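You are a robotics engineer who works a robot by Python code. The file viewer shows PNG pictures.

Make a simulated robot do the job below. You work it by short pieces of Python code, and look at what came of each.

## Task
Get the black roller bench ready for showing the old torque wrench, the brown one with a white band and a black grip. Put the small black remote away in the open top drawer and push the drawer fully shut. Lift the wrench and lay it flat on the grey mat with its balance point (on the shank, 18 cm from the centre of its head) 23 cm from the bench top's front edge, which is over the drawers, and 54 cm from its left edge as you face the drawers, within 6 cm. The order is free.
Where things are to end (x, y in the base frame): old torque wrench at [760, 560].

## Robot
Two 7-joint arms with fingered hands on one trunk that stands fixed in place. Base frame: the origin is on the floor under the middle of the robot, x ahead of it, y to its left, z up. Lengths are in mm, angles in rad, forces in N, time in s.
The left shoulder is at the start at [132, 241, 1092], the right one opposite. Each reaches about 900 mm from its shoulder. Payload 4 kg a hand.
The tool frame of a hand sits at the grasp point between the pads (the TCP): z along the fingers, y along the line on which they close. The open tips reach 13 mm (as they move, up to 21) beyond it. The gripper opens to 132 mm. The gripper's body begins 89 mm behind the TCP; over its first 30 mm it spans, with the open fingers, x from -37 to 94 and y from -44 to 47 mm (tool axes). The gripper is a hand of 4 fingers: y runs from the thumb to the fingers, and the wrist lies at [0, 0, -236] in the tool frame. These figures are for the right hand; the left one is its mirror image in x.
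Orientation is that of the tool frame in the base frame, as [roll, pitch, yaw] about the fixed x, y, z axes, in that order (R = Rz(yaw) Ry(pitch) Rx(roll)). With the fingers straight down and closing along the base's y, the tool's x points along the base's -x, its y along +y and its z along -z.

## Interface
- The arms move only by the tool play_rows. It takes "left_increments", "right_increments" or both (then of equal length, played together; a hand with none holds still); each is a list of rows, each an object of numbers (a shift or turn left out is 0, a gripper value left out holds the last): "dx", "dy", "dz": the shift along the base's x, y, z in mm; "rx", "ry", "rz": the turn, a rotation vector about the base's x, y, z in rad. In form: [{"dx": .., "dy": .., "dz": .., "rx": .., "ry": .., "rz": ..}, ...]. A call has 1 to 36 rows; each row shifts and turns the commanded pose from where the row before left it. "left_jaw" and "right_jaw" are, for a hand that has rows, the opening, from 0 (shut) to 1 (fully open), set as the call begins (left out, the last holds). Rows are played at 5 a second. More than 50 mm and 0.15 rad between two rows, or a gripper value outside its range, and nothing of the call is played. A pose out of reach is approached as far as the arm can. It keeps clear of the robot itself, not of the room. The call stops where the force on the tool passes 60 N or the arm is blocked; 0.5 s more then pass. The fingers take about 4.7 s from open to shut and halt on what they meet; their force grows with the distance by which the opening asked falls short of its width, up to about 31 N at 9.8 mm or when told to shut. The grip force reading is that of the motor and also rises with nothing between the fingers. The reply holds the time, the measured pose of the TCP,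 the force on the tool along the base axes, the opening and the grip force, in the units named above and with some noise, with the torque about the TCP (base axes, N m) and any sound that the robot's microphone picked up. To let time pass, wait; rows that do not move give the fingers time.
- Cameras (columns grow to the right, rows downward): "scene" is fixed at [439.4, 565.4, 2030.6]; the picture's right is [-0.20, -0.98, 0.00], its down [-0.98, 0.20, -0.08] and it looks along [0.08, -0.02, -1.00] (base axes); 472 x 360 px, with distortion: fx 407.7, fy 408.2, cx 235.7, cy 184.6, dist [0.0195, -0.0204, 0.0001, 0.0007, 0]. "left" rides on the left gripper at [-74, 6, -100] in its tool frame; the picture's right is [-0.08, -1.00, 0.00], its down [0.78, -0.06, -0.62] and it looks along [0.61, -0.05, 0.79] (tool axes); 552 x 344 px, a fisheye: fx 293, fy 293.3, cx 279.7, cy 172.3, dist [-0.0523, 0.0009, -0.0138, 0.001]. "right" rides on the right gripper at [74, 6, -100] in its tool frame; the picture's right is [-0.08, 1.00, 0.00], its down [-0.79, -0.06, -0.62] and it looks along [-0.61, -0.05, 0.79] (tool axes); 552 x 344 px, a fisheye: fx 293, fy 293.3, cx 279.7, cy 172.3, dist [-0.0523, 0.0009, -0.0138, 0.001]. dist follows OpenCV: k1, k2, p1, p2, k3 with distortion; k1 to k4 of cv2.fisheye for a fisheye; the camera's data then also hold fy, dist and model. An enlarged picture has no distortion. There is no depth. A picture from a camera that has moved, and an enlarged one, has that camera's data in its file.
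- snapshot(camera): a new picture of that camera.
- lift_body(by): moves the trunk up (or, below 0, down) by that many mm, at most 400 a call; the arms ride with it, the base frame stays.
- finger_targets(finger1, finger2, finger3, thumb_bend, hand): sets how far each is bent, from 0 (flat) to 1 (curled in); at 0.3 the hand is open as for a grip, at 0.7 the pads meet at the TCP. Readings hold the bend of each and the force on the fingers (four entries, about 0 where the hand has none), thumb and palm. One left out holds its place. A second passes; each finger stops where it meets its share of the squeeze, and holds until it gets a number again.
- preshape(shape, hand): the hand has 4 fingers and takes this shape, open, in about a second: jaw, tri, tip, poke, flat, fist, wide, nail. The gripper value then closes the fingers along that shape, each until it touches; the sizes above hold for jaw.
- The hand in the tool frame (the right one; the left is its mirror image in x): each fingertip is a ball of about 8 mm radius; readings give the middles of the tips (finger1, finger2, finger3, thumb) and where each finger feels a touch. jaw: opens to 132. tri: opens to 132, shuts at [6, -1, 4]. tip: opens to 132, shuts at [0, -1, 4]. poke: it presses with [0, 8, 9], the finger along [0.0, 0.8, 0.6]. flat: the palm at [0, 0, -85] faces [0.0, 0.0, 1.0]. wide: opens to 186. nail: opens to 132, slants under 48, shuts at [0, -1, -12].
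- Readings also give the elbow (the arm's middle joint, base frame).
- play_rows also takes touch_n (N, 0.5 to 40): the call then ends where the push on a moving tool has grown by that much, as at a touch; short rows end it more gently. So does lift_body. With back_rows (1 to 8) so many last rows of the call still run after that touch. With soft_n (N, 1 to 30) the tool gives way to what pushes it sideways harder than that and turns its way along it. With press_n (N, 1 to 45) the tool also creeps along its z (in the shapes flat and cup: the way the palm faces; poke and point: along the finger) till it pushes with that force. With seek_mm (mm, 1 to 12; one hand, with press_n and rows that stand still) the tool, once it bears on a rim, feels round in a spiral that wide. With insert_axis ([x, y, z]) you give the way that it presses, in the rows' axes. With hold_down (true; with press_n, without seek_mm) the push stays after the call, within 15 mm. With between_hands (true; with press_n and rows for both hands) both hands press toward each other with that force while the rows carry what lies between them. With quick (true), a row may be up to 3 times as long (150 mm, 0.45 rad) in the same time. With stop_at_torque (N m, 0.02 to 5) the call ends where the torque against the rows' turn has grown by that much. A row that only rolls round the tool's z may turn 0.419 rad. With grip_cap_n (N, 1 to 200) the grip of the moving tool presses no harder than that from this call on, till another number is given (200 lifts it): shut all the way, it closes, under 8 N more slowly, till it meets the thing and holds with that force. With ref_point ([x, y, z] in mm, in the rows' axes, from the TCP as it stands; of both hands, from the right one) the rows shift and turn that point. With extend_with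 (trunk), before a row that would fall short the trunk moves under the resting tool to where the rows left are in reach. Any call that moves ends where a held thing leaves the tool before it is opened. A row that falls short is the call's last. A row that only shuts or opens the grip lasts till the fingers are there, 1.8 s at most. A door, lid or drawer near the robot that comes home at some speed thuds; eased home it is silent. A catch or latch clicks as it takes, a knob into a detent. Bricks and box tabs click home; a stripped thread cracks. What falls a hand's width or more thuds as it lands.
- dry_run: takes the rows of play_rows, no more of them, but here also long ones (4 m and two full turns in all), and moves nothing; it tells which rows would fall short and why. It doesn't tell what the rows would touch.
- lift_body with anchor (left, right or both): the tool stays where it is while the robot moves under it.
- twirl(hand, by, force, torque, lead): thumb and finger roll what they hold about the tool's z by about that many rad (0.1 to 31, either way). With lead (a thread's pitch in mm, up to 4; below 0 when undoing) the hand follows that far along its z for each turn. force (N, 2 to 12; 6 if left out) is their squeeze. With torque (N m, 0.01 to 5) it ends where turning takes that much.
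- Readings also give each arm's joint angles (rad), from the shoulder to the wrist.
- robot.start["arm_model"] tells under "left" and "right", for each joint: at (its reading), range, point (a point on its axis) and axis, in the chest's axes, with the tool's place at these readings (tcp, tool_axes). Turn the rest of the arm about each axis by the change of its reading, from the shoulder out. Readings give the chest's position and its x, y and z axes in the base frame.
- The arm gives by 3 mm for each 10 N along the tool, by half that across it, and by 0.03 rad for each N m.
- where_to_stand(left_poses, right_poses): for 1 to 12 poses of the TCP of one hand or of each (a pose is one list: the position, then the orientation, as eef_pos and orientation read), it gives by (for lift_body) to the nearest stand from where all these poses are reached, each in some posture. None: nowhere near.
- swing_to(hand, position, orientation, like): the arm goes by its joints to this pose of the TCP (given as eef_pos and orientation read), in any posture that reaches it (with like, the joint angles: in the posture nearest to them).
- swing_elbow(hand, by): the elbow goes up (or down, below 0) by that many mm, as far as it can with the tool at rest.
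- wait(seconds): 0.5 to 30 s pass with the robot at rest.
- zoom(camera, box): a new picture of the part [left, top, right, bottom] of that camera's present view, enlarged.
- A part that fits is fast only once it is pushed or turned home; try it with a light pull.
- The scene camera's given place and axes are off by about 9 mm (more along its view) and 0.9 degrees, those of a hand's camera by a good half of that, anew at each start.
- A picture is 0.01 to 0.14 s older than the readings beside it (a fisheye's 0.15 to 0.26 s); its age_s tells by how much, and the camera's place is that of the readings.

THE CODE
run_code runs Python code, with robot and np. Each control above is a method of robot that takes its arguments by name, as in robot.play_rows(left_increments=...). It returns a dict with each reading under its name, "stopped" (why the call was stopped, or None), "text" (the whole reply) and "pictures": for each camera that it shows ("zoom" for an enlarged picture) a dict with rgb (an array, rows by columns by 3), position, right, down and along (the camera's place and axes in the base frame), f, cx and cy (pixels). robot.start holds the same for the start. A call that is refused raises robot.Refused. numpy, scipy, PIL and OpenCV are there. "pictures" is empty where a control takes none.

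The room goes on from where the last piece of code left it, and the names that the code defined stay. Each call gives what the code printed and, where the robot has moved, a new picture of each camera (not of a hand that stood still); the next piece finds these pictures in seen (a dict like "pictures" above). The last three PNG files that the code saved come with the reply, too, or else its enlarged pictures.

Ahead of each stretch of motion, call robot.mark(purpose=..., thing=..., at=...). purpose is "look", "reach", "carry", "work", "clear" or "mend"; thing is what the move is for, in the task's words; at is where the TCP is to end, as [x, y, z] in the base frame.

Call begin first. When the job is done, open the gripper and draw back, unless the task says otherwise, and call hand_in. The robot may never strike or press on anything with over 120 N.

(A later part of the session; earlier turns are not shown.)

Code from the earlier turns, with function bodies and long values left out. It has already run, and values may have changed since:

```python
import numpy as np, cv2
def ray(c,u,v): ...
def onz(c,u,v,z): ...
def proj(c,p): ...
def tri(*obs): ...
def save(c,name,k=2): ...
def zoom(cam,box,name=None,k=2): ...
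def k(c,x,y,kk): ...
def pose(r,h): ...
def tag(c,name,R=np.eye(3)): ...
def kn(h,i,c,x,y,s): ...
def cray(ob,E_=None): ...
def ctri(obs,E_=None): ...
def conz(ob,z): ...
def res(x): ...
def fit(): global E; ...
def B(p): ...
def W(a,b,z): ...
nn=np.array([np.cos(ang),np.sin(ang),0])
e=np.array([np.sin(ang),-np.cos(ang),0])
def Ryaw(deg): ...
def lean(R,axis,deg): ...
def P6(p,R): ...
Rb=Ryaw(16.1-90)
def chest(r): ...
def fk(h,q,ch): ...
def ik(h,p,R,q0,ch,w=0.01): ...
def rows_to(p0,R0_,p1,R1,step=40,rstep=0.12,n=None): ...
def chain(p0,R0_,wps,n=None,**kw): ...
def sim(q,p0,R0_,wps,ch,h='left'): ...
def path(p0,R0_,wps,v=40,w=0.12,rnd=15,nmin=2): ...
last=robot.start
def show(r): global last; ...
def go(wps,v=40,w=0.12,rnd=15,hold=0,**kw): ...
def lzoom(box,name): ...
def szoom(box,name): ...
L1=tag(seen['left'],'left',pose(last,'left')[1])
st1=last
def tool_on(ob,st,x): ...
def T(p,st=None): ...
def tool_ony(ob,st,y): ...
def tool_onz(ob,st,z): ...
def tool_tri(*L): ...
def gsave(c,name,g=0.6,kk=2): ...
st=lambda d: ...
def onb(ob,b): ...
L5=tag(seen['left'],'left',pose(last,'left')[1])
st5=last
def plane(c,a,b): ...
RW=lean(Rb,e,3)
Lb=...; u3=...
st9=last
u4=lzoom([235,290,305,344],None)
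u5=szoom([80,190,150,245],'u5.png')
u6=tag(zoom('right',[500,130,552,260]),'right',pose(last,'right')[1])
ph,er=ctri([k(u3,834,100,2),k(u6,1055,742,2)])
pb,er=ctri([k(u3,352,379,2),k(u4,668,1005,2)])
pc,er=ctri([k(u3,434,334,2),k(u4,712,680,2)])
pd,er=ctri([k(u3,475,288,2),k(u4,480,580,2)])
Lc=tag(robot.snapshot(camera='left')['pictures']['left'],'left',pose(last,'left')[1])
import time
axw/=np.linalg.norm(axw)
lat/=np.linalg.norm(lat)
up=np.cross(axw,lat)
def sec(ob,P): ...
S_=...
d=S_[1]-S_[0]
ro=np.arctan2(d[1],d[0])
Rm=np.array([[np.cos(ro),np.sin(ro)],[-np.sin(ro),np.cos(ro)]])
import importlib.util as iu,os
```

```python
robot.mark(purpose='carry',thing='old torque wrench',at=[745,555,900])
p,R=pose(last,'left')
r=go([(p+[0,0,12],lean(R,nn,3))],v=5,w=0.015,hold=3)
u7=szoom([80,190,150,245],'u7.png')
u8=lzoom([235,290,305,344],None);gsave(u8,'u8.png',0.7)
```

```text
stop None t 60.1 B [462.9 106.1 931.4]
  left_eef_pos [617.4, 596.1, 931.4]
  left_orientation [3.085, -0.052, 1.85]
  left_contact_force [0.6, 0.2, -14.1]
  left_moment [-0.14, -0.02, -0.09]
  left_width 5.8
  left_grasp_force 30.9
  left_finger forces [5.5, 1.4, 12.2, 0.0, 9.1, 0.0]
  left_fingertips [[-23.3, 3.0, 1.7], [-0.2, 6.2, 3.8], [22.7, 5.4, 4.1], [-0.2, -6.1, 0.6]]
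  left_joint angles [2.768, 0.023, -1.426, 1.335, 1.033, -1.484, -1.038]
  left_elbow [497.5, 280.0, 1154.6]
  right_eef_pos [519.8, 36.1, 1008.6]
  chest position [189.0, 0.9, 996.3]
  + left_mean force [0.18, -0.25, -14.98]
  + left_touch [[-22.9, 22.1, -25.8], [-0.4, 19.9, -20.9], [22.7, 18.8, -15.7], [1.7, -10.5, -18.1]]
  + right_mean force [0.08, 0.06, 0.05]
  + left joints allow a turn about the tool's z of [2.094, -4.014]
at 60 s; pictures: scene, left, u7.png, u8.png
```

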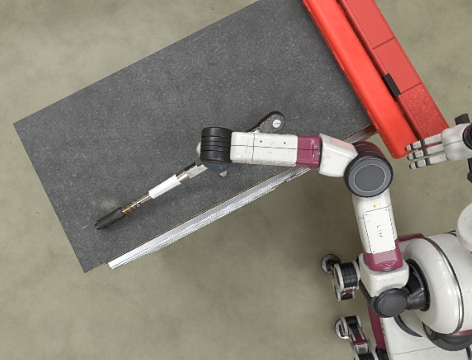

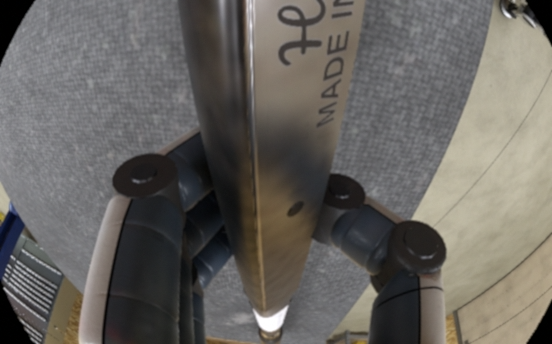

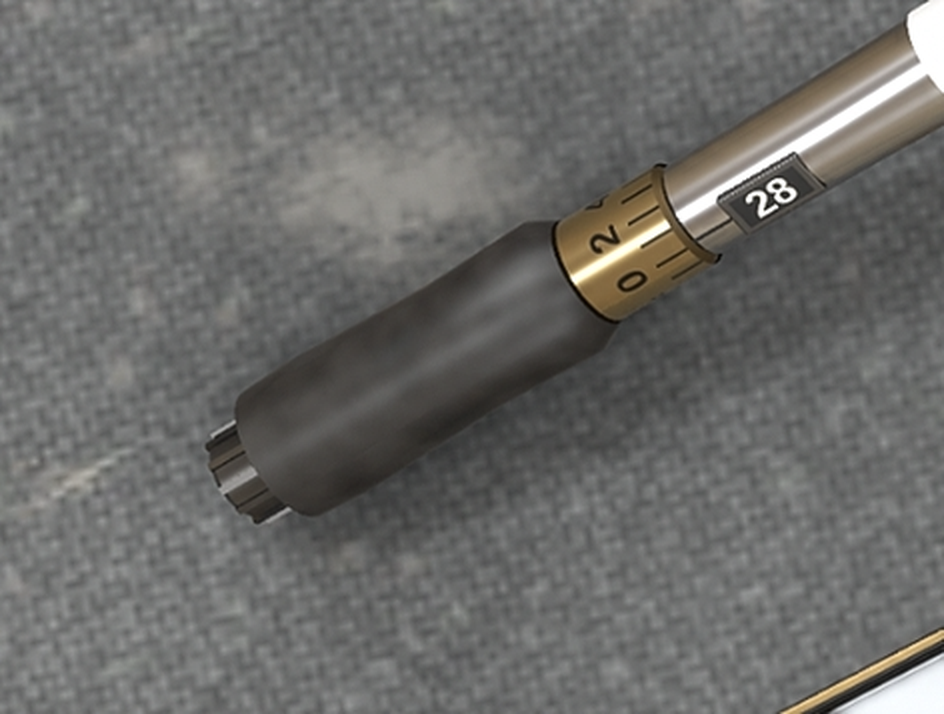

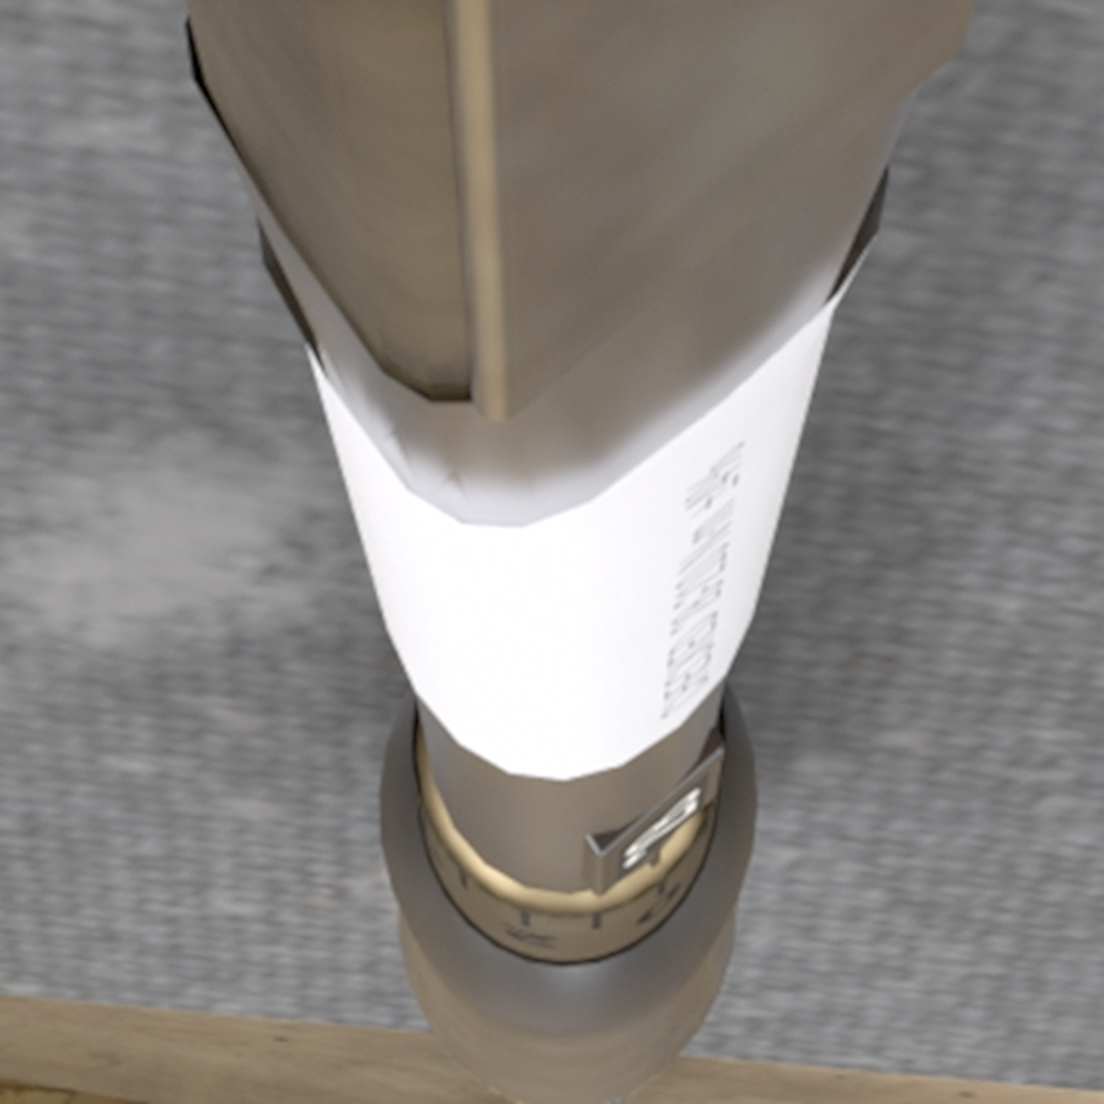

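```python
src='''
import numpy as np
from scipy.spatial.transform import Rotation as Rot
# sim frame: X along wrench toward head, Y = +n, Z up (mat at 0); mm, N, s ; body origin at drive axis/shank axis
def fing(y):
    s=np.radians(np.interp(y,[0,8,20,41,74],[53,47,37,22,-12]));z=np.interp(y,[3,8,15],[2.3,3.5,5])
    c=np.array([y+1,z+1]);d=c+25*np.array([np.sin(s),-np.cos(s)]);m=np.array([np.interp(y,[4,20,41,74],[36,45,55,56]),np.interp(y,[4,20,41],[-42,-47,-50])])
    return c,d,m
def thumb(y):
    s=np.radians(np.interp(-y,[7.5,22,43,76],[35,20,7,-17]));z=np.interp(-y,[7,12,20],[0,1.5,3.3])
    c=np.array([y,z]);d=c+24*np.array([-np.sin(s),-np.cos(s)]);m=np.array([-np.interp(-y,[7.5,22,43],[44,49,57]),np.interp(-y,[7.5,22,43],[-41,-45.5,-49.6])])
    return c,d,m
T1=np.linspace(0,1,11)[:,None];T2=np.linspace(.12,.6,4)[:,None];NP=15
def handpts(ys):
    out=[]
    for i,y in enumerate(ys):
        c,d,m=fing(y) if i<3 else thumb(y)
        q=np.r_[c+(d-c)*T1,d+(m-d)*T2];out.append(np.c_[np.full(NP,[23,0,-23,0][i]),q[:,0],-q[:,1]])
    return np.concatenate(out)
def Rl(lam):
    a=np.radians(lam);return np.array([[1,0,0],[0,np.cos(a),-np.sin(a)],[0,np.sin(a),np.cos(a)]])
MP=np.array([[sx*6.35,sy*6.35,-31] for sx in(-1,1) for sy in(-1,1)]+[[0,s*23.5,z] for s in(-1,1) for z in(-11,11)]+[[-545,0,0],[-485,0,0]],float);MR=np.r_[np.zeros(8),17,17]
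def cr(a,b): return np.stack([a[...,1]*b[...,2]-a[...,2]*b[...,1],a[...,2]*b[...,0]-a[...,0]*b[...,2],a[...,0]*b[...,1]-a[...,1]*b[...,0]],-1)
class Sim:
    def __init__(s,mu=.3,mum=.4,com=207,rr=3.):
        s.mu,s.mum,s.rr=mu,mum,rr;s.c=np.array([-com,0,-.3]);s.m=1.6e-3;s.I=np.array([.35,45,45])
        s.R=Rot.from_euler('y',-1.5,degrees=True).as_matrix();s.x=np.array([0,0,31.])+s.R@s.c;s.v=np.zeros(3);s.w=np.zeros(3)
        s.ys=np.array([31.,31,31,-33]);s.ft=np.zeros((4*NP,3));s.fm=np.zeros((10,3));s.P=None;s.hp=handpts(s.ys)
    def roll(s): return np.degrees(np.arctan2(s.R[2,1],s.R[2,2]))
    def run(s,h1,T,cap=31,dt=4e-4):
        h0=s.h;h1=np.array(h1,float);n=int(T/dt);hb=np.array([14.7,11.])-s.rr;Fy=np.zeros(4)
        for it in range(n):
            h=h0+(h1-h0)*(it+1)/n;Rh=Rl(h[3])
            if it%10==0:
                tg=np.r_[np.full(3,8+h[4]/2),-10-h[4]/2];lim=np.array([1,1,1,3])*cap/3;kk=np.array([2.1,2.1,2.1,6.3])
                s.ys=s.ys+np.clip((np.clip(kk*(tg-s.ys),-lim,lim)+Fy/10)/kk*0.06,-.15,.15)*(it>0);Fy[:]=0;dh=(handpts(s.ys)-s.hp)/10
            s.hp=s.hp+dh
            P=h[:3]+s.hp@Rh.T;V=0 if s.P is None else (P-s.P)/dt;s.P=P
            L=(P-s.x)@s.R+s.c;q=L[:,1:]-np.clip(L[:,1:],-hb,hb);d=np.sqrt((q*q).sum(1))+1e-9;pen=np.maximum(8+s.rr-d,0)
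            N=-(q/d[:,None])@s.R[:,1:].T;r=P+N*7-s.x;vr=V-s.v-cr(s.w,r);vn=(vr*N).sum(1)
            pm=pen.reshape(4,NP);wt=(pm**3/((pm**3).sum(1,keepdims=True)+1e-12)*np.array([1,1,1,2.])[:,None]).ravel()
            fn=np.maximum(wt*(8*pen+.06*vn),0);vt=vr-N*vn[:,None];s.ft+=vt*dt*10;s.ft-=N*(s.ft*N).sum(1)[:,None]
            s.ft*=np.minimum(1,s.mu*8*pen/(np.sqrt((s.ft**2).sum(1))+1e-9))[:,None];F=N*fn[:,None]+s.ft*wt[:,None]
            Fy-=(F@Rh[:,1]).reshape(4,NP).sum(1)
            rm=(MP-s.c)@s.R.T;rm[:,2]-=MR;pn=np.maximum(-(rm[:,2]+s.x[2]),0);vm=s.v+cr(s.w,rm);fz=np.maximum(30*pn-.12*vm[:,2]*(pn>0),0)
            vm[:,2]=0;s.fm-=vm*dt*20;s.fm*=np.minimum(1,s.mum*fz/(np.sqrt((s.fm**2).sum(1))+1e-9))[:,None];G=s.fm.copy();G[:,2]=fz
            s.F=F.sum(0);s.v+=dt*((s.F+G.sum(0))/s.m+[0,0,-9810]-3*s.v)
            s.w+=dt*(s.R@(((cr(r,F).sum(0)+cr(rm,G).sum(0))@s.R)/s.I)-8*s.w);s.x=s.x+s.v*dt
            a=s.w*dt;K=np.array([[0,-a[2],a[1]],[a[2],0,-a[0]],[-a[1],a[0],0]]);s.R=(np.eye(3)+K+K@K/2)@s.R
        s.h=h1;s.fz=fz;s.fn=fn.reshape(4,NP).sum(1)
    def rep(s,t=''):
        c=s.x+s.R@(np.array([s.h[0],0,0])-s.c)
        return f"{t} h={s.h.round(1)} roll={s.roll():.0f} c={c[1:].round(1)} w={s.ys[1]-s.ys[3]-17:.0f} fn={s.fn.round(1)} drive={s.fz[:4].sum():.1f} head={s.fz[4:8].sum():.1f} grip={s.fz[8:].sum():.1f} low={s.P[:,2].min()-8:.1f}"
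'''
open('wsim.py','w').write(src);exec(src)
import copy
t0=time.time()
sm=Sim();sm.h=np.array([-187,0,15.5,3,46.])
sm.run([-187,0,15.5,3,24],.4);print(sm.rep())
for w_ in (18,12,6,0):
    sm.run([-187,0,15.5,3,w_],.25);print(sm.rep())
sm.run([-187,0,40,3,0],.8);print(sm.rep(),sm.ys);print(time.time()-t0)
```

```text
h=[-187.     0.    15.5    3.    24. ] roll=0 c=[ 0.  26.1] w=29 fn=[0. 0. 0. 0.] drive=9.8 head=0.0 grip=5.9 low=2.7
 h=[-187.     0.    15.5    3.    18. ] roll=-0 c=[ 0.1 26.2] w=21 fn=[1.2 2.  2.7 6.4] drive=7.7 head=0.0 grip=4.7 low=2.5
 h=[-187.     0.    15.5    3.    12. ] roll=0 c=[-0.1 26.2] w=19 fn=[ 5.6  6.4  7.2 19.5] drive=2.4 head=0.0 grip=2.1 low=2.4
 h=[-187.     0.    15.5    3.     6. ] roll=14 c=[ 0.5 29.9] w=14 fn=[ 3.3  4.   4.5 15.3] drive=0.0 head=0.0 grip=0.9 low=2.4
 h=[-187.     0.    15.5    3.     0. ] roll=35 c=[ 1.8 30.8] w=7 fn=[ 5.1  4.9  4.9 16.5] drive=0.0 head=0.0 grip=1.0 low=3.0
 h=[-187.    0.   40.    3.    0.] roll=38 c=[ 2.7 56.4] w=5 fn=[ 1.9  4.1  7.7 14.4] drive=0.0 head=0.0 grip=0.4 low=27.6 [  8.964   9.84   10.568 -11.908]
0.880354642868042
at 60 s; pictures: none, as the robot has not moved
```

```python
def geo(lam,w):
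    P=handpts([8+w/2]*3+[-10-w/2])@Rl(lam).T
    return 8-P[:,2].min(),P[3*NP,1]
def cradle(**kw):
    s=Sim(**kw);s.h=np.array([-187,0,15.5,3,46.]);s.run([-187,0,15.5,3,24],.4);s.run([-187,0,15.5,3,-6],1.0);s.run([-187,0,40,3,-6],.6);return s
def release(s,lam,push,gap=2,wend=46,verb=False,w0=10,w1=30):
    s=copy.deepcopy(s)
    s.run([-187,0,30,lam,-6],.8);z,ty0=geo(lam,0);s.run([-187,0,z+gap,lam,-6],.5)
    if verb: print(s.rep())
    mx=0
    for w in np.arange(2,wend+1,4.):
        z,ty=geo(lam,w);s.run([-187,ty0-ty+push*np.clip((w-w0)/(w1-w0),0,1),z+gap,lam,w],.2);mx=max(mx,s.roll())
        if verb: print(s.rep())
    s.run(s.h,.5);h=s.h.copy();h[4]+=25;h[2]+=8;s.run(h,.8);s.run(h,.6)
    return round(mx),round(s.roll())
base={kk:cradle(**dict(zip(('mu','mum','rr'),kk))) for kk in ((.3,.3,3),(.3,.6,3),(.3,.3,.5),(.25,.25,3))}
for kk,s in base.items(): print(kk,s.rep())
print(release(base[(.3,.3,3)],-25,8,verb=True))
for lam in (-30,-25,-15,0):
    for push in (0,6,12,18):
        print(lam,push,[release(s,lam,push) for s in base.values()])
```

```text
(0.3, 0.3, 3)  h=[-187.    0.   40.    3.   -6.] roll=43 c=[ 3.5 58.1] w=1 fn=[ 5.1  5.5  8.7 20.1] drive=0.0 head=0.0 grip=0.4 low=28.0
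(0.3, 0.6, 3)  h=[-187.    0.   40.    3.   -6.] roll=42 c=[ 3.4 58.1] w=1 fn=[ 5.2  5.5  8.6 20.1] drive=0.0 head=0.0 grip=0.4 low=28.0
(0.3, 0.3, 0.5)  h=[-187.    0.   40.    3.   -6.] roll=44 c=[ 3.4 57.1] w=3 fn=[ 7.2  7.8  9.6 25.1] drive=0.0 head=0.0 grip=0.4 low=27.8
(0.25, 0.25, 3)  h=[-187.    0.   40.    3.   -6.] roll=46 c=[ 3.9 57.8] w=1 fn=[ 5.6  6.1  9.8 20. ] drive=0.0 head=0.0 grip=0.3 low=28.0
 h=[-187.     0.    17.9  -25.    -6. ] roll=10 c=[12.4 34. ] w=-1 fn=[ 6.   5.1  4.4 11.8] drive=0.0 head=0.0 grip=1.2 low=2.3
 h=[-187.     1.    18.5  -25.     2. ] roll=19 c=[13.6 31.6] w=3 fn=[5.9 3.6 5.  7.2] drive=0.0 head=0.0 grip=0.8 low=1.5
 h=[-187.     3.1   19.7  -25.     6. ] roll=22 c=[14.8 30.5] w=7 fn=[3.3 5.1 5.2 2.7] drive=0.0 head=0.0 grip=0.8 low=1.4
 h=[-187.     5.1   21.   -25.    10. ] roll=23 c=[15.5 29.5] w=11 fn=[4.8 4.6 4.3 1.7] drive=0.0 head=0.0 grip=1.0 low=1.7
 h=[-187.     8.7   22.2  -25.    14. ] roll=26 c=[17.4 28.3] w=15 fn=[5.3 4.4 3.6 2.5] drive=0.0 head=0.0 grip=1.0 low=1.7
 h=[-187.    12.3   23.   -25.    18. ] roll=29 c=[19.1 26.5] w=19 fn=[6.2 4.5 2.8 3.1] drive=0.0 head=0.0 grip=1.2 low=1.6
 h=[-187.    15.8   23.9  -25.    22. ] roll=52 c=[13.8 22.2] w=23 fn=[0. 0. 0. 0.] drive=0.0 head=9.3 grip=5.8 low=1.9
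 h=[-187.    19.2   24.7  -25.    26. ] roll=50 c=[15.2 22.1] w=26 fn=[0. 0. 0. 0.] drive=2.6 head=7.1 grip=5.9 low=2.3
 h=[-187.    22.6   25.6  -25.    30. ] roll=50 c=[15.2 22.1] w=30 fn=[0. 0. 0. 0.] drive=2.6 head=7.1 grip=5.9 low=2.3
 h=[-187.    24.4   26.4  -25.    34. ] roll=50 c=[15.2 22.1] w=34 fn=[0. 0. 0. 0.] drive=2.6 head=7.1 grip=5.9 low=2.3
 h=[-187.    26.2   27.3  -25.    38. ] roll=50 c=[15.2 22.1] w=38 fn=[0. 0. 0. 0.] drive=2.6 head=7.1 grip=5.9 low=2.3
 h=[-187.    28.    28.1  -25.    42. ] roll=50 c=[15.2 22.1] w=42 fn=[0. 0. 0. 0.] drive=2.6 head=7.1 grip=5.9 low=2.3
 h=[-187.    29.9   29.   -25.    46. ] roll=50 c=[15.2 22.1] w=46 fn=[0. 0. 0. 0.] drive=2.6 head=7.1 grip=5.9 low=2.3
(52, 50)
-30 0 [(54, 50), (53, 50), (50, 50), (53, 50)]
-30 6 [(53, 50), (52, 50), (50, 50), (53, 50)]
-30 12 [(52, 50), (51, 50), (50, 50), (52, 50)]
-30 18 [(51, 50), (50, 50), (50, 50), (52, 50)]
-25 0 [(53, 50), (52, 50), (52, 50), (52, 50)]
-25 6 [(53, 50), (50, 50), (52, 50), (52, 50)]
-25 12 [(52, 50), (50, 50), (51, 50), (51, 50)]
-25 18 [(52, 50), (50, 50), (51, 50), (51, 50)]
-15 0 [(50, 50), (50, 50), (54, 50), (50, 50)]
-15 6 [(50, 50), (50, 50), (53, 50), (50, 50)]
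-15 12 [(50, 50), (50, 50), (53, 50), (50, 50)]
-15 18 [(50, 50), (50, 50), (52, 50), (50, 50)]
0 0 [(51, 50), (51, 50), (52, 50), (50, 50)]
0 6 [(50, 50), (50, 50), (52, 50), (50, 50)]
0 12 [(50, 50), (50, 50), (52, 50), (50, 50)]
0 18 [(50, 50), (50, 50), (52, 50), (50, 50)]
at 60 s; pictures: none, as the robot has not moved
```

```python
def tipped(s,lam=3,verb=False):
    s=copy.deepcopy(s);s.run([-187,0,geo(lam,0)[0]+3,lam,-6],.6)
    for w in (10,20,30,46):
        s.run([-187,0,geo(lam,w)[0]+2,lam,w],.4)
        if verb: print(s.rep())
    s.run(s.h,.4);return s
tp={kk:tipped(s,verb=(i==0)) for i,(kk,s) in enumerate(base.items())}
for s in tp.values(): print(s.rep())
def cen(s,X): return s.x+s.R@(np.array([X,0,0])-s.c)
def right_it(s,l0,l1,X=-207,cap=31,dy=0,dz=0,verb=False,wo=42):
    s=copy.deepcopy(s);c=cen(s,X);a=np.radians(l0)
    z=geo(l0,wo)[0]+1.5+dz
    off=(z-c[2])/np.cos(a);y=c[1]-off*np.sin(a)+dy
    s.run([X,y,z,l0,wo],.8)
    if verb: print(s.rep('off %.1f'%off))
    s.run([X,y,z,l0,10],.8,cap=cap);r0=s.roll()
    if verb: print(s.rep())
    for l in np.linspace(l0,l1,5)[1:]:
        f=(l0-l)/(l0-l1);b=np.radians(l)
        s.run([X,c[1]+dy+22*f-off*np.sin(b),c[2]+4.5*min(1,1.6*f)+off*np.cos(b),l,10],.3,cap=cap)
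        if verb: print(s.rep())
    r1=s.roll();h=s.h.copy();h[4]=46;s.run(h,1.1,cap=cap);s.run(h,.8)
    return round(r0),round(r1),round(s.roll())
print(right_it(tp[(.3,.3,3)],32,-15,verb=True))
for l0 in (20,26,32,38):
    for dz in (0,3):
        print(l0,dz,[right_it(s,l0,l0-45,dz=dz) for s in tp.values()])
```

```text
h=[-187.     0.    14.8    3.    10. ] roll=49 c=[ 4.2 27.6] w=10 fn=[4.4 3.1 1.9 8. ] drive=0.0 head=0.0 grip=1.1 low=2.0
 h=[-187.    0.   15.    3.   20.] roll=53 c=[ 3.7 22.2] w=20 fn=[1.8 0.  0.  0. ] drive=0.0 head=8.6 grip=5.5 low=2.0
 h=[-187.     0.    14.7    3.    30. ] roll=50 c=[ 4.8 22.1] w=29 fn=[0. 0. 0. 0.] drive=2.6 head=7.1 grip=5.9 low=2.0
 h=[-187.    0.   15.    3.   46.] roll=50 c=[ 4.8 22.1] w=44 fn=[0. 0. 0. 0.] drive=2.6 head=7.1 grip=5.9 low=2.1
 h=[-187.    0.   15.    3.   46.] roll=50 c=[ 4.8 22.1] w=47 fn=[0. 0. 0. 0.] drive=2.6 head=7.1 grip=5.9 low=2.0
 h=[-187.    0.   15.    3.   46.] roll=50 c=[ 4.9 22.1] w=47 fn=[0. 0. 0. 0.] drive=2.6 head=7.1 grip=5.9 low=2.0
 h=[-187.    0.   15.    3.   46.] roll=50 c=[ 5.4 22.1] w=47 fn=[0. 0. 0. 0.] drive=2.6 head=7.1 grip=5.9 low=2.0
 h=[-187.    0.   15.    3.   46.] roll=50 c=[ 4.8 22.1] w=47 fn=[0. 0. 0. 0.] drive=2.6 head=7.1 grip=5.9 low=2.0
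off 8.2 h=[-207.    -0.4   28.7   32.    42. ] roll=50 c=[ 3.9 21.8] w=43 fn=[0. 0. 0. 0.] drive=2.6 head=7.1 grip=5.9 low=1.4
 h=[-207.    -0.4   28.7   32.    10. ] roll=49 c=[ 4.1 21.8] w=26 fn=[ 9.9  9.9  9.9 30.7] drive=7.8 head=3.1 grip=6.5 low=6.1
 h=[-207.     6.6   31.3   20.2   10. ] roll=33 c=[10.9 24.4] w=26 fn=[12.4 11.9 11.  27.4] drive=19.4 head=0.0 grip=10.5 low=13.0
 h=[-207.    13.7   33.5    8.5   10. ] roll=15 c=[17.5 25.9] w=25 fn=[10.2 10.   9.7 25.4] drive=10.2 head=0.0 grip=5.6 low=19.6
 h=[-207.    20.9   34.5   -3.2   10. ] roll=-3 c=[21.9 25.9] w=24 fn=[ 9.9 10.  10.1 27.6] drive=4.0 head=0.0 grip=2.2 low=19.1
 h=[-207.    28.    34.2  -15.    10. ] roll=-20 c=[27.2 25.8] w=24 fn=[10.1 10.3 10.6 26.4] drive=6.6 head=0.0 grip=3.5 low=14.1
(49, -20, -36)
20 0 [(51, -19, -47), (50, -16, -43), (51, -27, -49), (54, 23, 50)]
20 3 [(50, -24, -46), (50, -15, -40), (50, -29, -47), (50, -29, -49)]
26 0 [(50, -19, -39), (50, -17, -37), (47, -21, -40), (50, -24, -42)]
26 3 [(49, -18, -36), (49, -16, -33), (49, -19, -37), (49, -18, -36)]
32 0 [(49, -17, -34), (49, -16, 0), (49, -17, -33), (49, -18, -34)]
32 3 [(50, 26, 50), (50, -6, 0), (50, 26, 50), (50, 34, 50)]
38 0 [(50, 34, 50), (50, -5, 0), (49, -15, 0), (50, 39, 50)]
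38 3 [(51, 49, 50), (51, 17, 50), (51, 49, 50), (51, 49, 50)]
at 60 s; pictures: none, as the robot has not moved
```

```python
for l0 in (22,26,30):
    for l1 in (0,5):
        for cap in (15,31):
            print(l0,l1,cap,[right_it(s,l0,l1,cap=cap) for s in tp.values()])
def carry(lam,wc,X,gap=2,verb=False,cap=31,**kw):
    s=Sim(**kw);z=geo(lam,30)[0]+gap;s.h=np.array([X,0,z,lam,46.]);s.run([X,0,z,lam,28],.3);s.run([X,0,z,lam,wc],.5,cap=cap);s.run(s.h,.3,cap=cap)
    if verb: print(s.rep())
    s.run([X,0,z+35,lam,wc],1.0,cap=cap);s.run(s.h,.8,cap=cap)
    if verb: print(s.rep())
    return (round(s.roll()),round(cen(s,-545)[2]-17),round(cen(s,0)[2]-31))
carry(7,12,-207,verb=True)
for lam in (3,7,10):
    for wc in (16,13,10,7):
        print(lam,wc,[carry(lam,wc,X) for X in (-195,-199,-203,-207,-211,-215,-219)])
```

```text
22 0 15 [(50, 12, 0), (50, 10, 0), (50, 5, 0), (50, 10, 0)]
22 0 31 [(50, 6, 0), (50, 4, 0), (49, 1, 0), (50, 1, 0)]
22 5 15 [(50, 18, 0), (50, 13, 0), (50, 10, 0), (50, 15, 0)]
22 5 31 [(50, 11, 0), (50, 8, 0), (49, 5, 0), (50, 8, 0)]
26 0 15 [(50, 4, 0), (50, 4, 0), (49, 1, 0), (50, 3, 0)]
26 0 31 [(50, 2, 0), (50, 1, 0), (47, 0, 0), (50, 0, 0)]
26 5 15 [(50, 9, 0), (50, 7, 0), (49, 5, 0), (50, 8, 0)]
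26 5 31 [(50, 6, 0), (50, 5, 0), (47, 5, 0), (50, 5, 0)]
30 0 15 [(50, 2, 0), (50, 2, 0), (49, 1, 0), (49, 2, 0)]
30 0 31 [(49, 1, 0), (49, 1, 0), (49, 0, 0), (49, 0, 0)]
30 5 15 [(50, 7, 0), (50, 6, 0), (49, 6, 0), (49, 7, 0)]
30 5 31 [(49, 7, 0), (49, 5, 0), (49, 5, 0), (49, 5, 0)]
 h=[-207.     0.    16.3    7.    12. ] roll=2 c=[-0.9 25.8] w=20 fn=[ 7.2  7.9  8.4 23.7] drive=2.4 head=0.0 grip=1.4 low=2.7
 h=[-207.     0.    51.3    7.    12. ] roll=3 c=[-1.  60.9] w=20 fn=[ 7.3  7.9  8.4 24.7] drive=0.0 head=0.0 grip=0.0 low=37.7
3 16 [(2, 0, 54), (2, 0, 55), (1, 32, 36), (1, 35, 34), (1, 42, 30), (2, 88, 1), (3, 86, 1)]
3 13 [(5, 0, 56), (5, 0, 57), (1, 26, 40), (1, 36, 34), (4, 66, 17), (8, 91, 1), (8, 90, 1)]
3 10 [(30, 0, 54), (30, 0, 54), (30, 0, 55), (10, 41, 35), (30, 79, 7), (31, 90, -1), (31, 89, -1)]
3 7 [(34, 0, 58), (34, 0, 59), (33, 27, 42), (33, 37, 36), (33, 50, 29), (35, 85, 7), (35, 97, -1)]
7 16 [(3, 0, 55), (2, 0, 55), (2, 30, 38), (2, 34, 35), (2, 39, 32), (7, 89, 1), (7, 88, 1)]
7 13 [(7, 0, 57), (7, 0, 57), (6, 3, 56), (2, 35, 35), (9, 84, 7), (11, 93, 1), (11, 91, 1)]
7 10 [(35, 0, 57), (35, 0, 57), (34, 6, 54), (33, 38, 35), (34, 72, 14), (35, 96, -1), (35, 95, -1)]
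7 7 [(37, 0, 60), (37, 0, 61), (36, 28, 44), (36, 38, 38), (36, 55, 28), (38, 95, 3), (38, 101, -2)]
10 16 [(0, 0, 53), (-3, 0, 53), (-4, 0, 53), (1, 33, 35), (1, 39, 32), (-6, 81, 1), (-6, 80, 1)]
10 13 [(0, 0, 54), (0, 0, 55), (0, 31, 37), (0, 34, 35), (0, 37, 34), (-1, 86, 1), (0, 86, 1)]
10 10 [(-31, 0, 58), (-31, 7, 54), (-31, 34, 39), (-31, 38, 37), (-31, 45, 32), (-31, 78, 11), (-31, 94, 0)]
10 7 [(-33, 0, 61), (-33, 21, 49), (-34, 34, 41), (-34, 40, 38), (-34, 48, 33), (-33, 66, 21), (-33, 100, -1)]
at 60 s; pictures: none, as the robot has not moved
```

```python
for X in (-235,-243):
    for l0,l1 in ((26,3),(30,3),(33,3)):
        print(X,l0,l1,[right_it(s,l0,l1,X=X) for s in tp.values()])
robot.mark(purpose='mend',thing='old torque wrench',at=[float(x) for x in W(464,105,898).round()])
r=go([(W(464,105,897.5),RW)],v=8,w=0.03)
r=robot.play_rows(left_increments=[{'dz':0}]*8,left_jaw=0.35);show(r)
st10=last
t1=lzoom([215,90,365,230],None);gsave(t1,'t1.png',0.7)
t2=szoom([70,100,300,280],'t2.png')
t3=lzoom([235,270,305,344],None);gsave(t3,'t3.png',0.7)
```

```text
-235 26 3 [(50, 4, 0), (50, 3, 0), (47, 3, 0), (50, 3, 0)]
-235 30 3 [(49, 5, 0), (49, 3, 0), (49, 3, 0), (49, 4, 0)]
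-235 33 3 [(49, 3, 0), (49, 2, 0), (49, 2, 0), (49, 2, 0)]
-243 26 3 [(50, 4, 0), (50, 3, 0), (47, 3, 0), (49, 3, 0)]
-243 30 3 [(49, 5, 0), (49, 3, 0), (49, 3, 0), (49, 4, 0)]
-243 33 3 [(49, 2, 0), (49, 2, 0), (49, 2, 0), (49, 2, 0)]
stop None t 61.9 B [463.6 103.7 897.2]
  left_eef_pos [615.3, 594.7, 897.2]
  left_orientation [3.093, -0.007, 1.852]
  left_contact_force [0.9, -0.7, -13.9]
  left_moment [0.1, 0.07, -0.05]
  left_width 4.2
  left_grasp_force 30.9
  left_finger forces [7.4, 0.4, 8.0, 0.0, 11.5, 0.0]
  left_fingertips [[-22.8, 3.0, 2.5], [0.7, 4.9, 3.1], [23.1, 1.5, 2.5], [0.9, -6.4, 0.8]]
  left_joint angles [2.721, 0.042, -1.393, 1.37, 1.086, -1.463, -1.072]
  left_elbow [506.0, 282.4, 1141.9]
  right_eef_pos [519.9, 36.1, 1008.4]
  chest position [189.7, -0.3, 997.9]
  + left_touch [[-23.0, 21.8, -25.4], [-0.7, 20.8, -22.7], [22.6, 19.1, -21.2], [0.7, -10.6, -18.6]]
  + left joints allow a turn about the tool's z of [2.094, -4.014]
stop None t 65.7 B [463.7 104.  897.7]
  left_eef_pos [615.6, 594.7, 897.7]
  left_orientation [3.089, -0.006, 1.852]
  left_contact_force [0.0, 0.1, -0.3]
  left_moment [0.01, -0.02, -0.01]
  left_width 46.5
  left_grasp_force 0.1
  left_finger forces [0.0, 0.0, 0.1, 0.1, 0.0, 0.0]
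  left_fingertips [[-22.9, 31.7, 5.1], [-0.5, 30.8, 5.2], [23.6, 32.1, 4.7], [-0.5, -34.0, 3.4]]
  left_joint angles [2.721, 0.045, -1.389, 1.365, 1.087, -1.463, -1.066]
  left_elbow [507.7, 287.2, 1147.5]
  right_eef_pos [518.6, 34.6, 1009.8]
  chest position [187.9, -1.5, 998.2]
  + left_mean force [0.13, 0.04, -3.02]
  + right_mean force [0.04, 0.0, -0.01]
  + left joints allow a turn about the tool's z of [2.094, -4.014]
at 66 s; pictures: scene, left, t1.png, t2.png, t3.png
```

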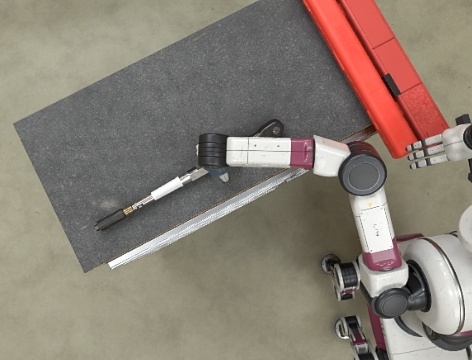

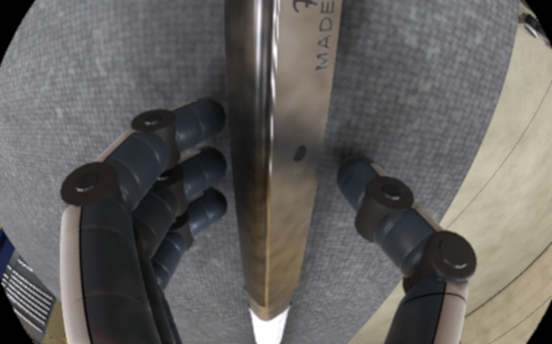

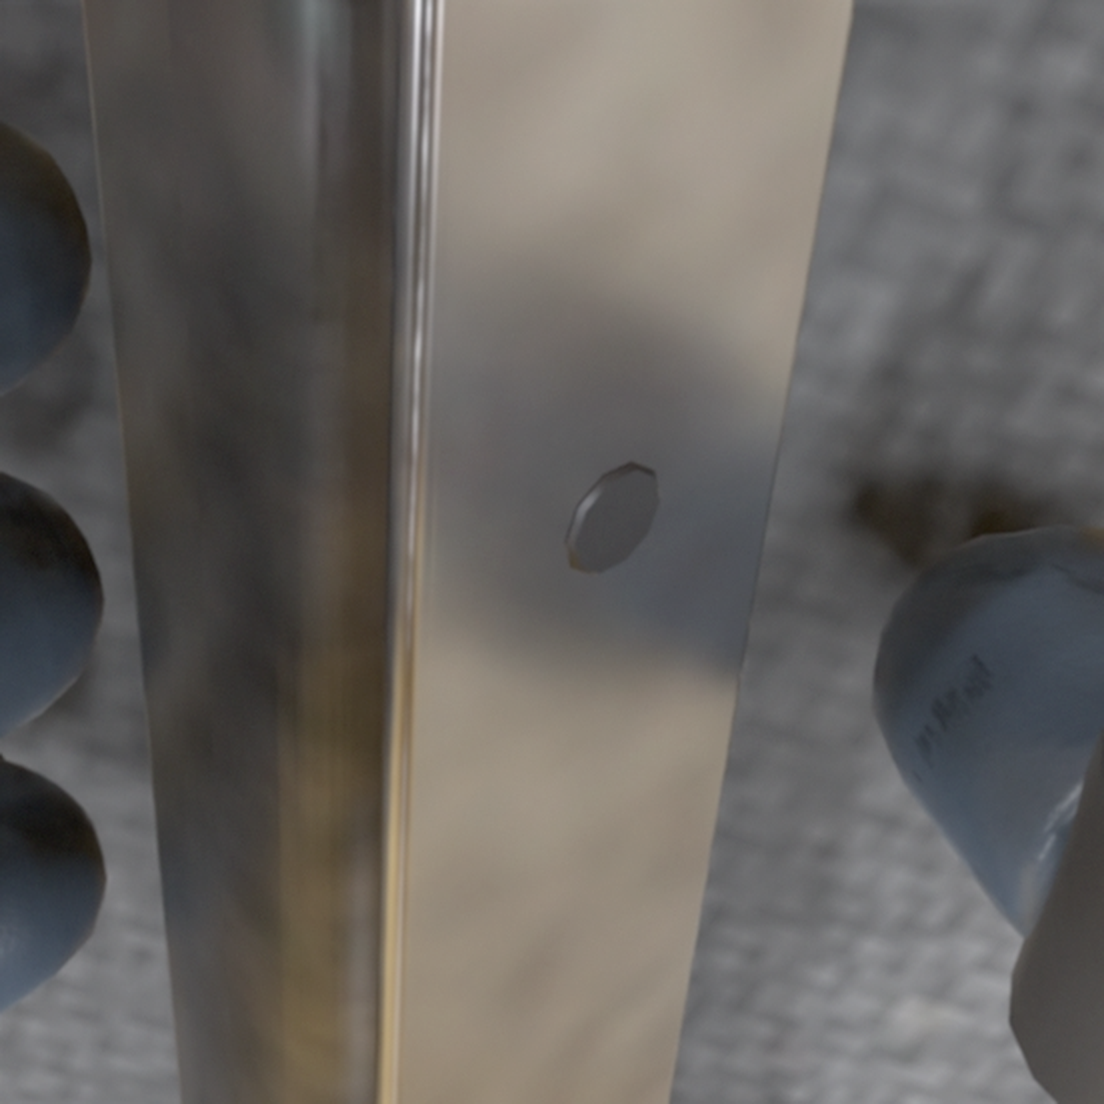

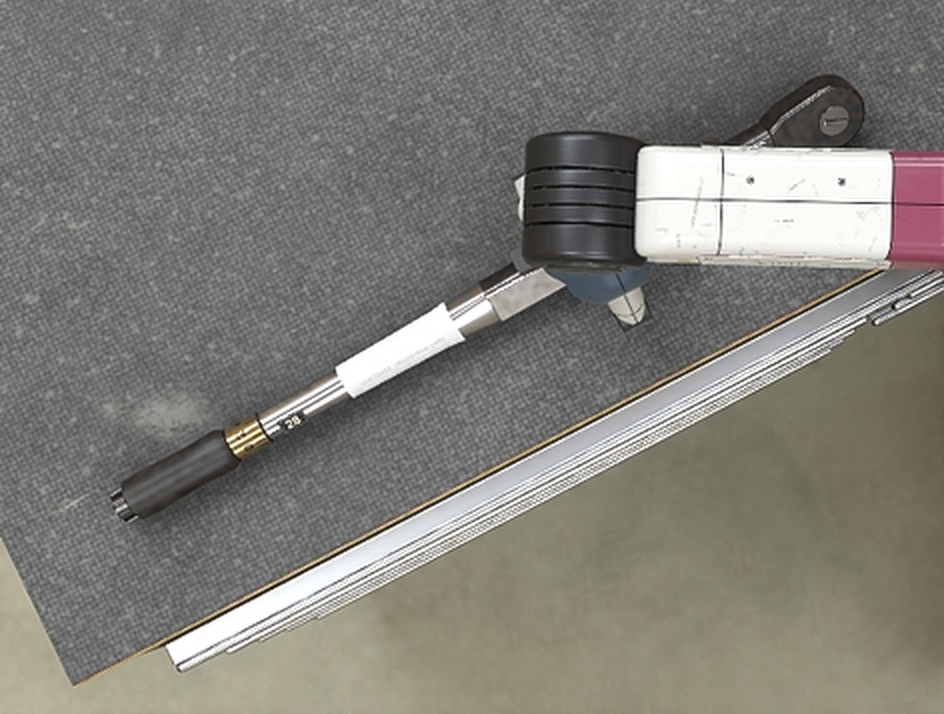

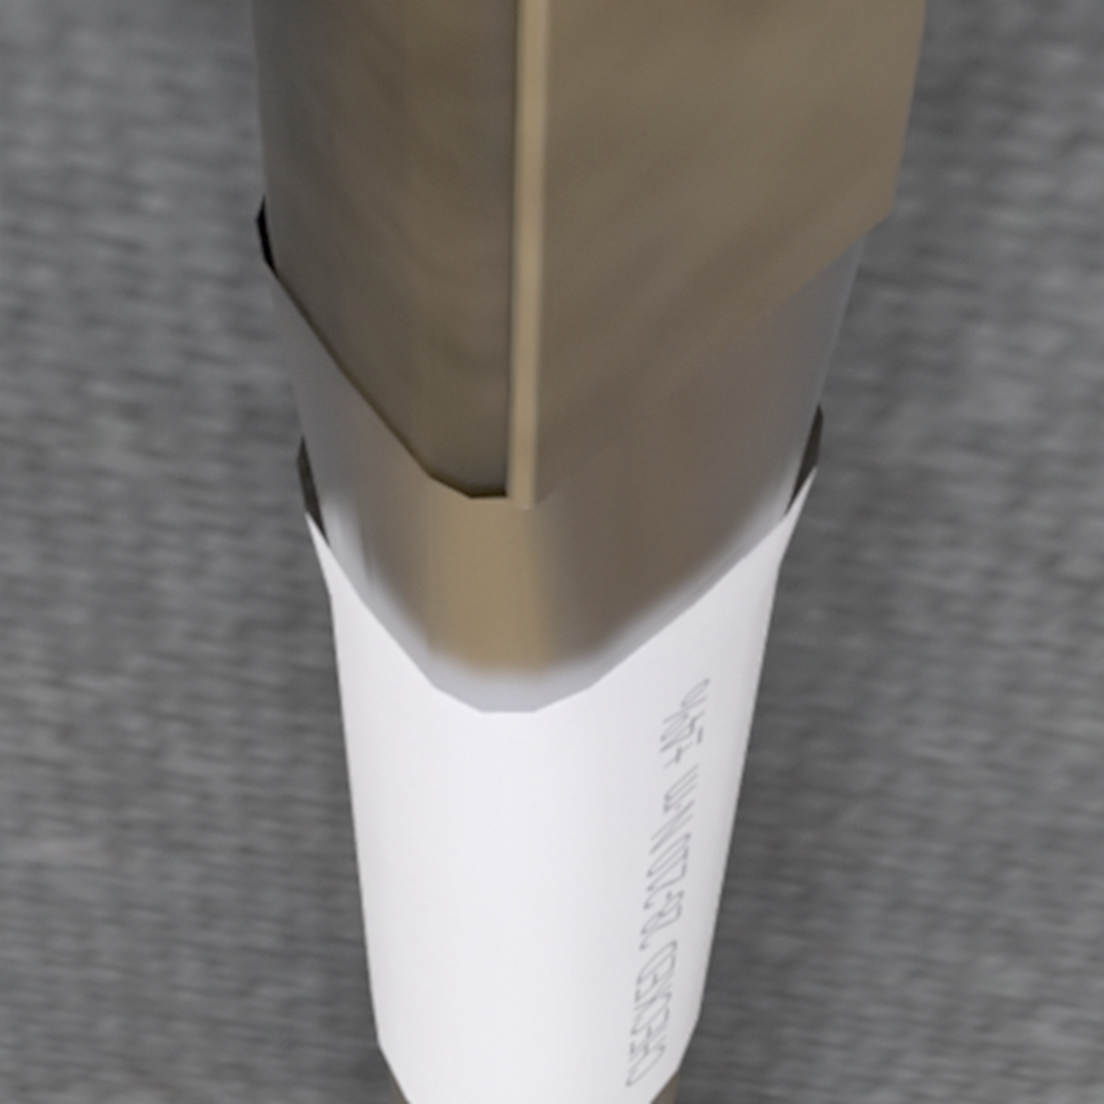

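```python
pd,er=ctri([k(t2,485,295,2),k(t3,528,505,2)]);print('corner',B(pd),np.linalg.norm(er,axis=1))
hd=conz(k(t2,834,121,2),913);ge=conz(k(t2,114,506,2),896);print('head',B(hd),'end',B(ge),'28',B(conz(k(t2,293,422,2),906)))
axw=e+nn*0.03+np.array([0,0,.015]);axw/=np.linalg.norm(axw);lat=np.cross([0,0,1],axw);lat/=np.linalg.norm(lat);up=np.cross(axw,lat)
S_=np.array([sec(k(t3,x,y,2),pd) for x,y in ((890,215),(535,505),(470,497),(430,470),(272,265))])
d=S_[1]-S_[0];ro=np.arctan2(d[1],d[0]);print('roll',np.degrees(ro),np.linalg.norm(d))
mid=(S_[0]+S_[1])/2+11.7*np.array([np.sin(ro),-np.cos(ro)]);print('centre at shank end',B(pd+mid[0]*lat+mid[1]*up))
for z in (908,911,914): print('hole',B(conz(k(t1,613,517,2),z)))
for y,xl,xr in ((0,82,853),(517,128,769),(1100,181,667)):
    a,b=B(conz(k(t1,xl,y,2),903)),B(conz(k(t1,xr,y,2),903));print(a,b,(a+b)/2)
```

```text
corner [380.5 105.5 916.4] [1.637 1.637]
head [651.6 105.5 913. ] end [ 82.9  96.4 896. ] 28 [221.7  90.5 906. ]
roll 43.46167796811849 23.313897829715476
centre at shank end [380.8 103.2 899.6]
hole [483.4  98.7 908. ]
hole [485.5  98.9 911. ]
hole [487.5  99.2 914. ]
[504.4 124.7 903. ] [507.9  91.4 903. ] [506.15 108.05 903.  ]
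[476.9 123.3 903. ] [481.   90.3 903. ] [478.95 106.8  903.  ]
[429.8 120.9 903. ] [434.7  89.  903. ] [432.25 104.95 903.  ]
at 66 s; pictures: none, as the robot has not moved
```

```python
MP[:4,2]=-27.5
def mk_tipped(**kw):
    s=Sim(com=210,**kw);s.R=Rot.from_euler('y',-.8,degrees=True).as_matrix()@Rl(44);s.x=np.array([0,0,24.4])+s.R@s.c;s.h=np.array([-240,0,16,3,46.]);s.run(s.h,.5);return s
tp={kk:mk_tipped(**dict(zip(('mu','mum','rr'),kk))) for kk in ((.3,.3,4.5),(.3,.7,4.5),(.3,.3,.5),(.25,.25,3))}
print(tp[(.3,.3,4.5)].rep())
for l0 in (12,16,20,24,28):
    for dz in (-1,2,5):
        print(l0,dz,[right_it(s,l0,1,X=-240,dz=dz) for s in tp.values()])
```

```text
h=[-240.    0.   16.    3.   46.] roll=44 c=[-0.1 20.9] w=47 fn=[0. 0. 0. 0.] drive=3.9 head=5.8 grip=6.0 low=3.0
12 -1 [(51, 47, 44), (49, 47, 45), (52, 48, 90), (55, 48, 90)]
12 2 [(49, 51, 90), (47, 51, 90), (63, 51, 90), (63, 52, 90)]
12 5 [(44, 28, 44), (44, 27, 44), (44, 1, 0), (44, 9, 0)]
16 -1 [(47, 47, 90), (47, 48, 90), (52, 49, 90), (44, 48, 90)]
16 2 [(44, 22, 0), (44, 9, 0), (44, -1, 0), (44, 0, 0)]
16 5 [(44, 1, 0), (44, 0, 0), (43, -1, 0), (44, -1, 0)]
20 -1 [(44, 3, 0), (44, 3, 0), (43, -2, 0), (44, -1, 0)]
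20 2 [(44, 0, 0), (44, -1, 0), (40, -2, 0), (44, -2, 0)]
20 5 [(44, 1, 0), (44, -1, 0), (43, -1, 0), (43, 0, 0)]
24 -1 [(44, 0, 0), (44, -2, 0), (41, -4, 0), (43, -4, 0)]
24 2 [(44, 0, 0), (44, -1, 0), (42, -2, 0), (43, -3, 0)]
24 5 [(44, 30, 44), (44, -1, 0), (44, -1, 0), (44, 36, 44)]
28 -1 [(44, -3, 0), (44, -3, 0), (43, -4, 0), (43, -4, 0)]
28 2 [(44, -3, 0), (44, -3, 0), (44, -3, 0), (44, -3, 0)]
28 5 [(45, 30, 44), (45, -3, 0), (44, 30, 44), (44, 39, 44)]
at 66 s; pictures: none, as the robot has not moved
```

```python
def Rw(yaw,lam):
    Z=Rot.from_euler('z',yaw,degrees=True).as_matrix();return Z@lean(Rb,e,lam)
robot.mark(purpose='mend',thing='old torque wrench',at=[float(x) for x in W(411.5,124,912).round()])
p,R=pose(last,'left');wps=[(W(411.5,102.5,908),Rw(2.2,22))]
print(robot.dry_run(left_increments=chain(p,R,wps+[(W(411,123,912),Rw(3,1))],n=1))['text'])
r=go(wps,v=12,w=0.07)
t4=lzoom([200,100,380,260],None);gsave(t4,'t4.png',0.7)
```

```text
every row is in reach
left fingertips at the last pose, as now bent (base frame): [[656.0, 639.0, 908.0], [649.0, 660.0, 908.0], [642.0, 682.0, 908.0], [588.0, 639.0, 908.0]]
stop None t 67.5 B [411.8 101.9 908.4]
  left_eef_pos [599.2, 644.0, 908.4]
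  left_orientation [2.76, -0.001, 1.887]
  left_contact_force [-0.2, -0.1, 0.4]
  left_moment [0.03, 0.0, -0.02]
  left_width 46.5
  left_grasp_force 0.0
  left_finger forces [0.0, 0.0, 0.1, 0.0, 0.0, 0.0]
  left_fingertips [[-22.9, 31.7, 5.1], [-0.5, 30.8, 5.2], [23.6, 32.1, 4.7], [-0.5, -34.0, 3.4]]
  left_joint angles [2.723, 0.082, -1.503, 1.578, 1.447, -1.377, -1.354]
  left_elbow [505.8, 301.3, 1146.7]
  right_eef_pos [518.3, 34.5, 1010.1]
  chest position [187.9, -1.7, 997.9]
  + left joints allow a turn about the tool's z of [1.571, -4.363]
at 67 s; pictures: scene, left, t4.png
```

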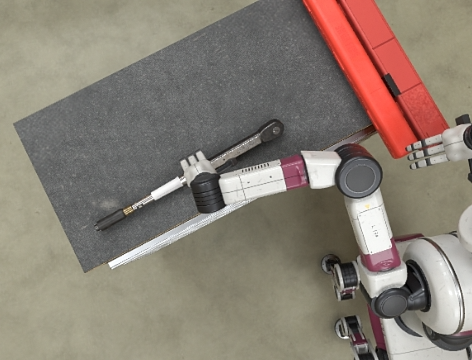

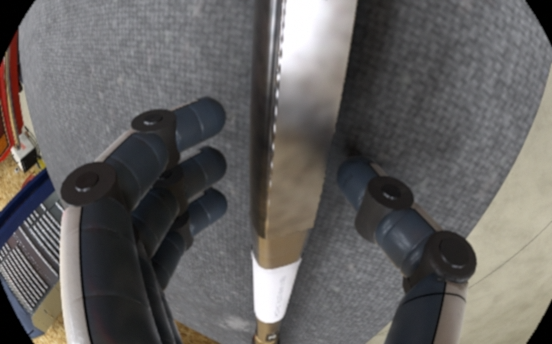

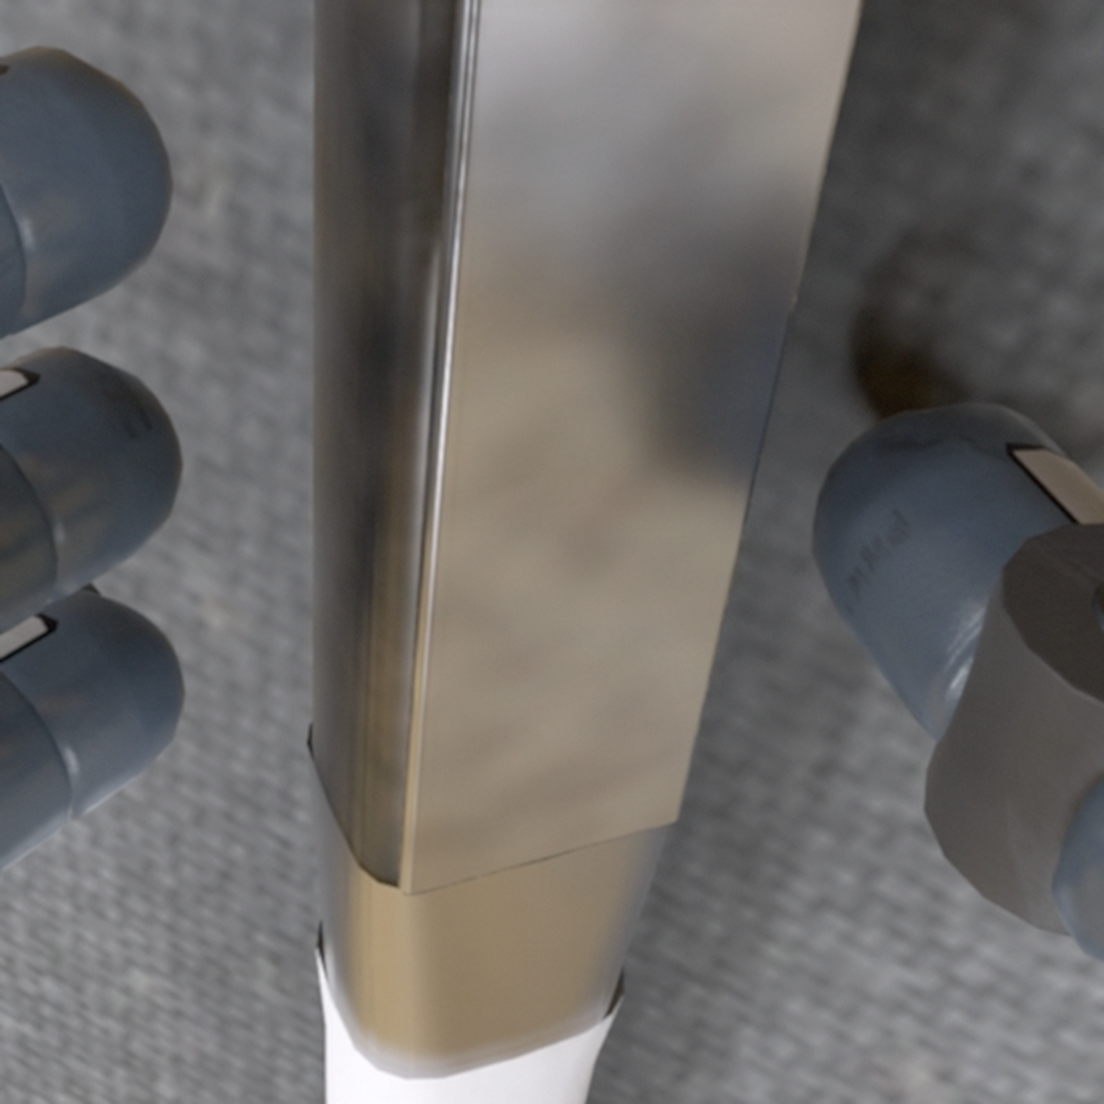

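```python
st11=last
def shank_end(c,pl,pr,st,wid=23.0):
    # top-face corners at the shank's end (finger side, thumb side) -> centre and roll, from the known face width
    p,R=pose(st,'left');best=None
    for x in np.arange(0,130,.25):
        a,b=tool_on_(k(c,*pl,2),st,x),tool_on_(k(c,*pr,2),st,x);er=abs(np.linalg.norm(a-b)-wid)
        if best is None or er<best[0]: best=(er,a,b)
    _,a,b=best;d=a-b;ro=np.arctan2(-d[2],d[1]);m=(a+b)/2+11.7*np.array([0,np.sin(ro),np.cos(ro)])
    return m.round(1),round(np.degrees(ro),1),B(p+R@m)
def tool_on_(ob,st,x):
    p,R=pose(st,'left');o,d=cray(ob);o=R.T@(o-p);d=R.T@d;return o+d*(x-o[0])/d[0]
print(shank_end(t4,(410,892),(678,822),st11))
print(shank_end(t3,(535,505),(890,215),st10))
for o in ([k(t4,410,892,2),k(t3,535,505,2)],[k(t4,678,822,2),k(t3,890,215,2)]):
    q,er=ctri(o);print(B(q),T(q,st11),np.linalg.norm(er,axis=1))
```

```text
(array([29. , -2.6,  3.7]), np.float64(21.8), array([382.9,  99.8, 904.1]))
(array([78.5, -0.2, -3.7]), np.float64(41.1), array([385.3, 103.6, 901.9]))
[369.7 103.3 910.9] [42.   3.6 -1.2] [0.242 0.242]
[370.7  84.9 893.6] [ 41.7 -20.    8. ] [0.655 0.655]
at 67 s; pictures: none, as the robot has not moved
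```

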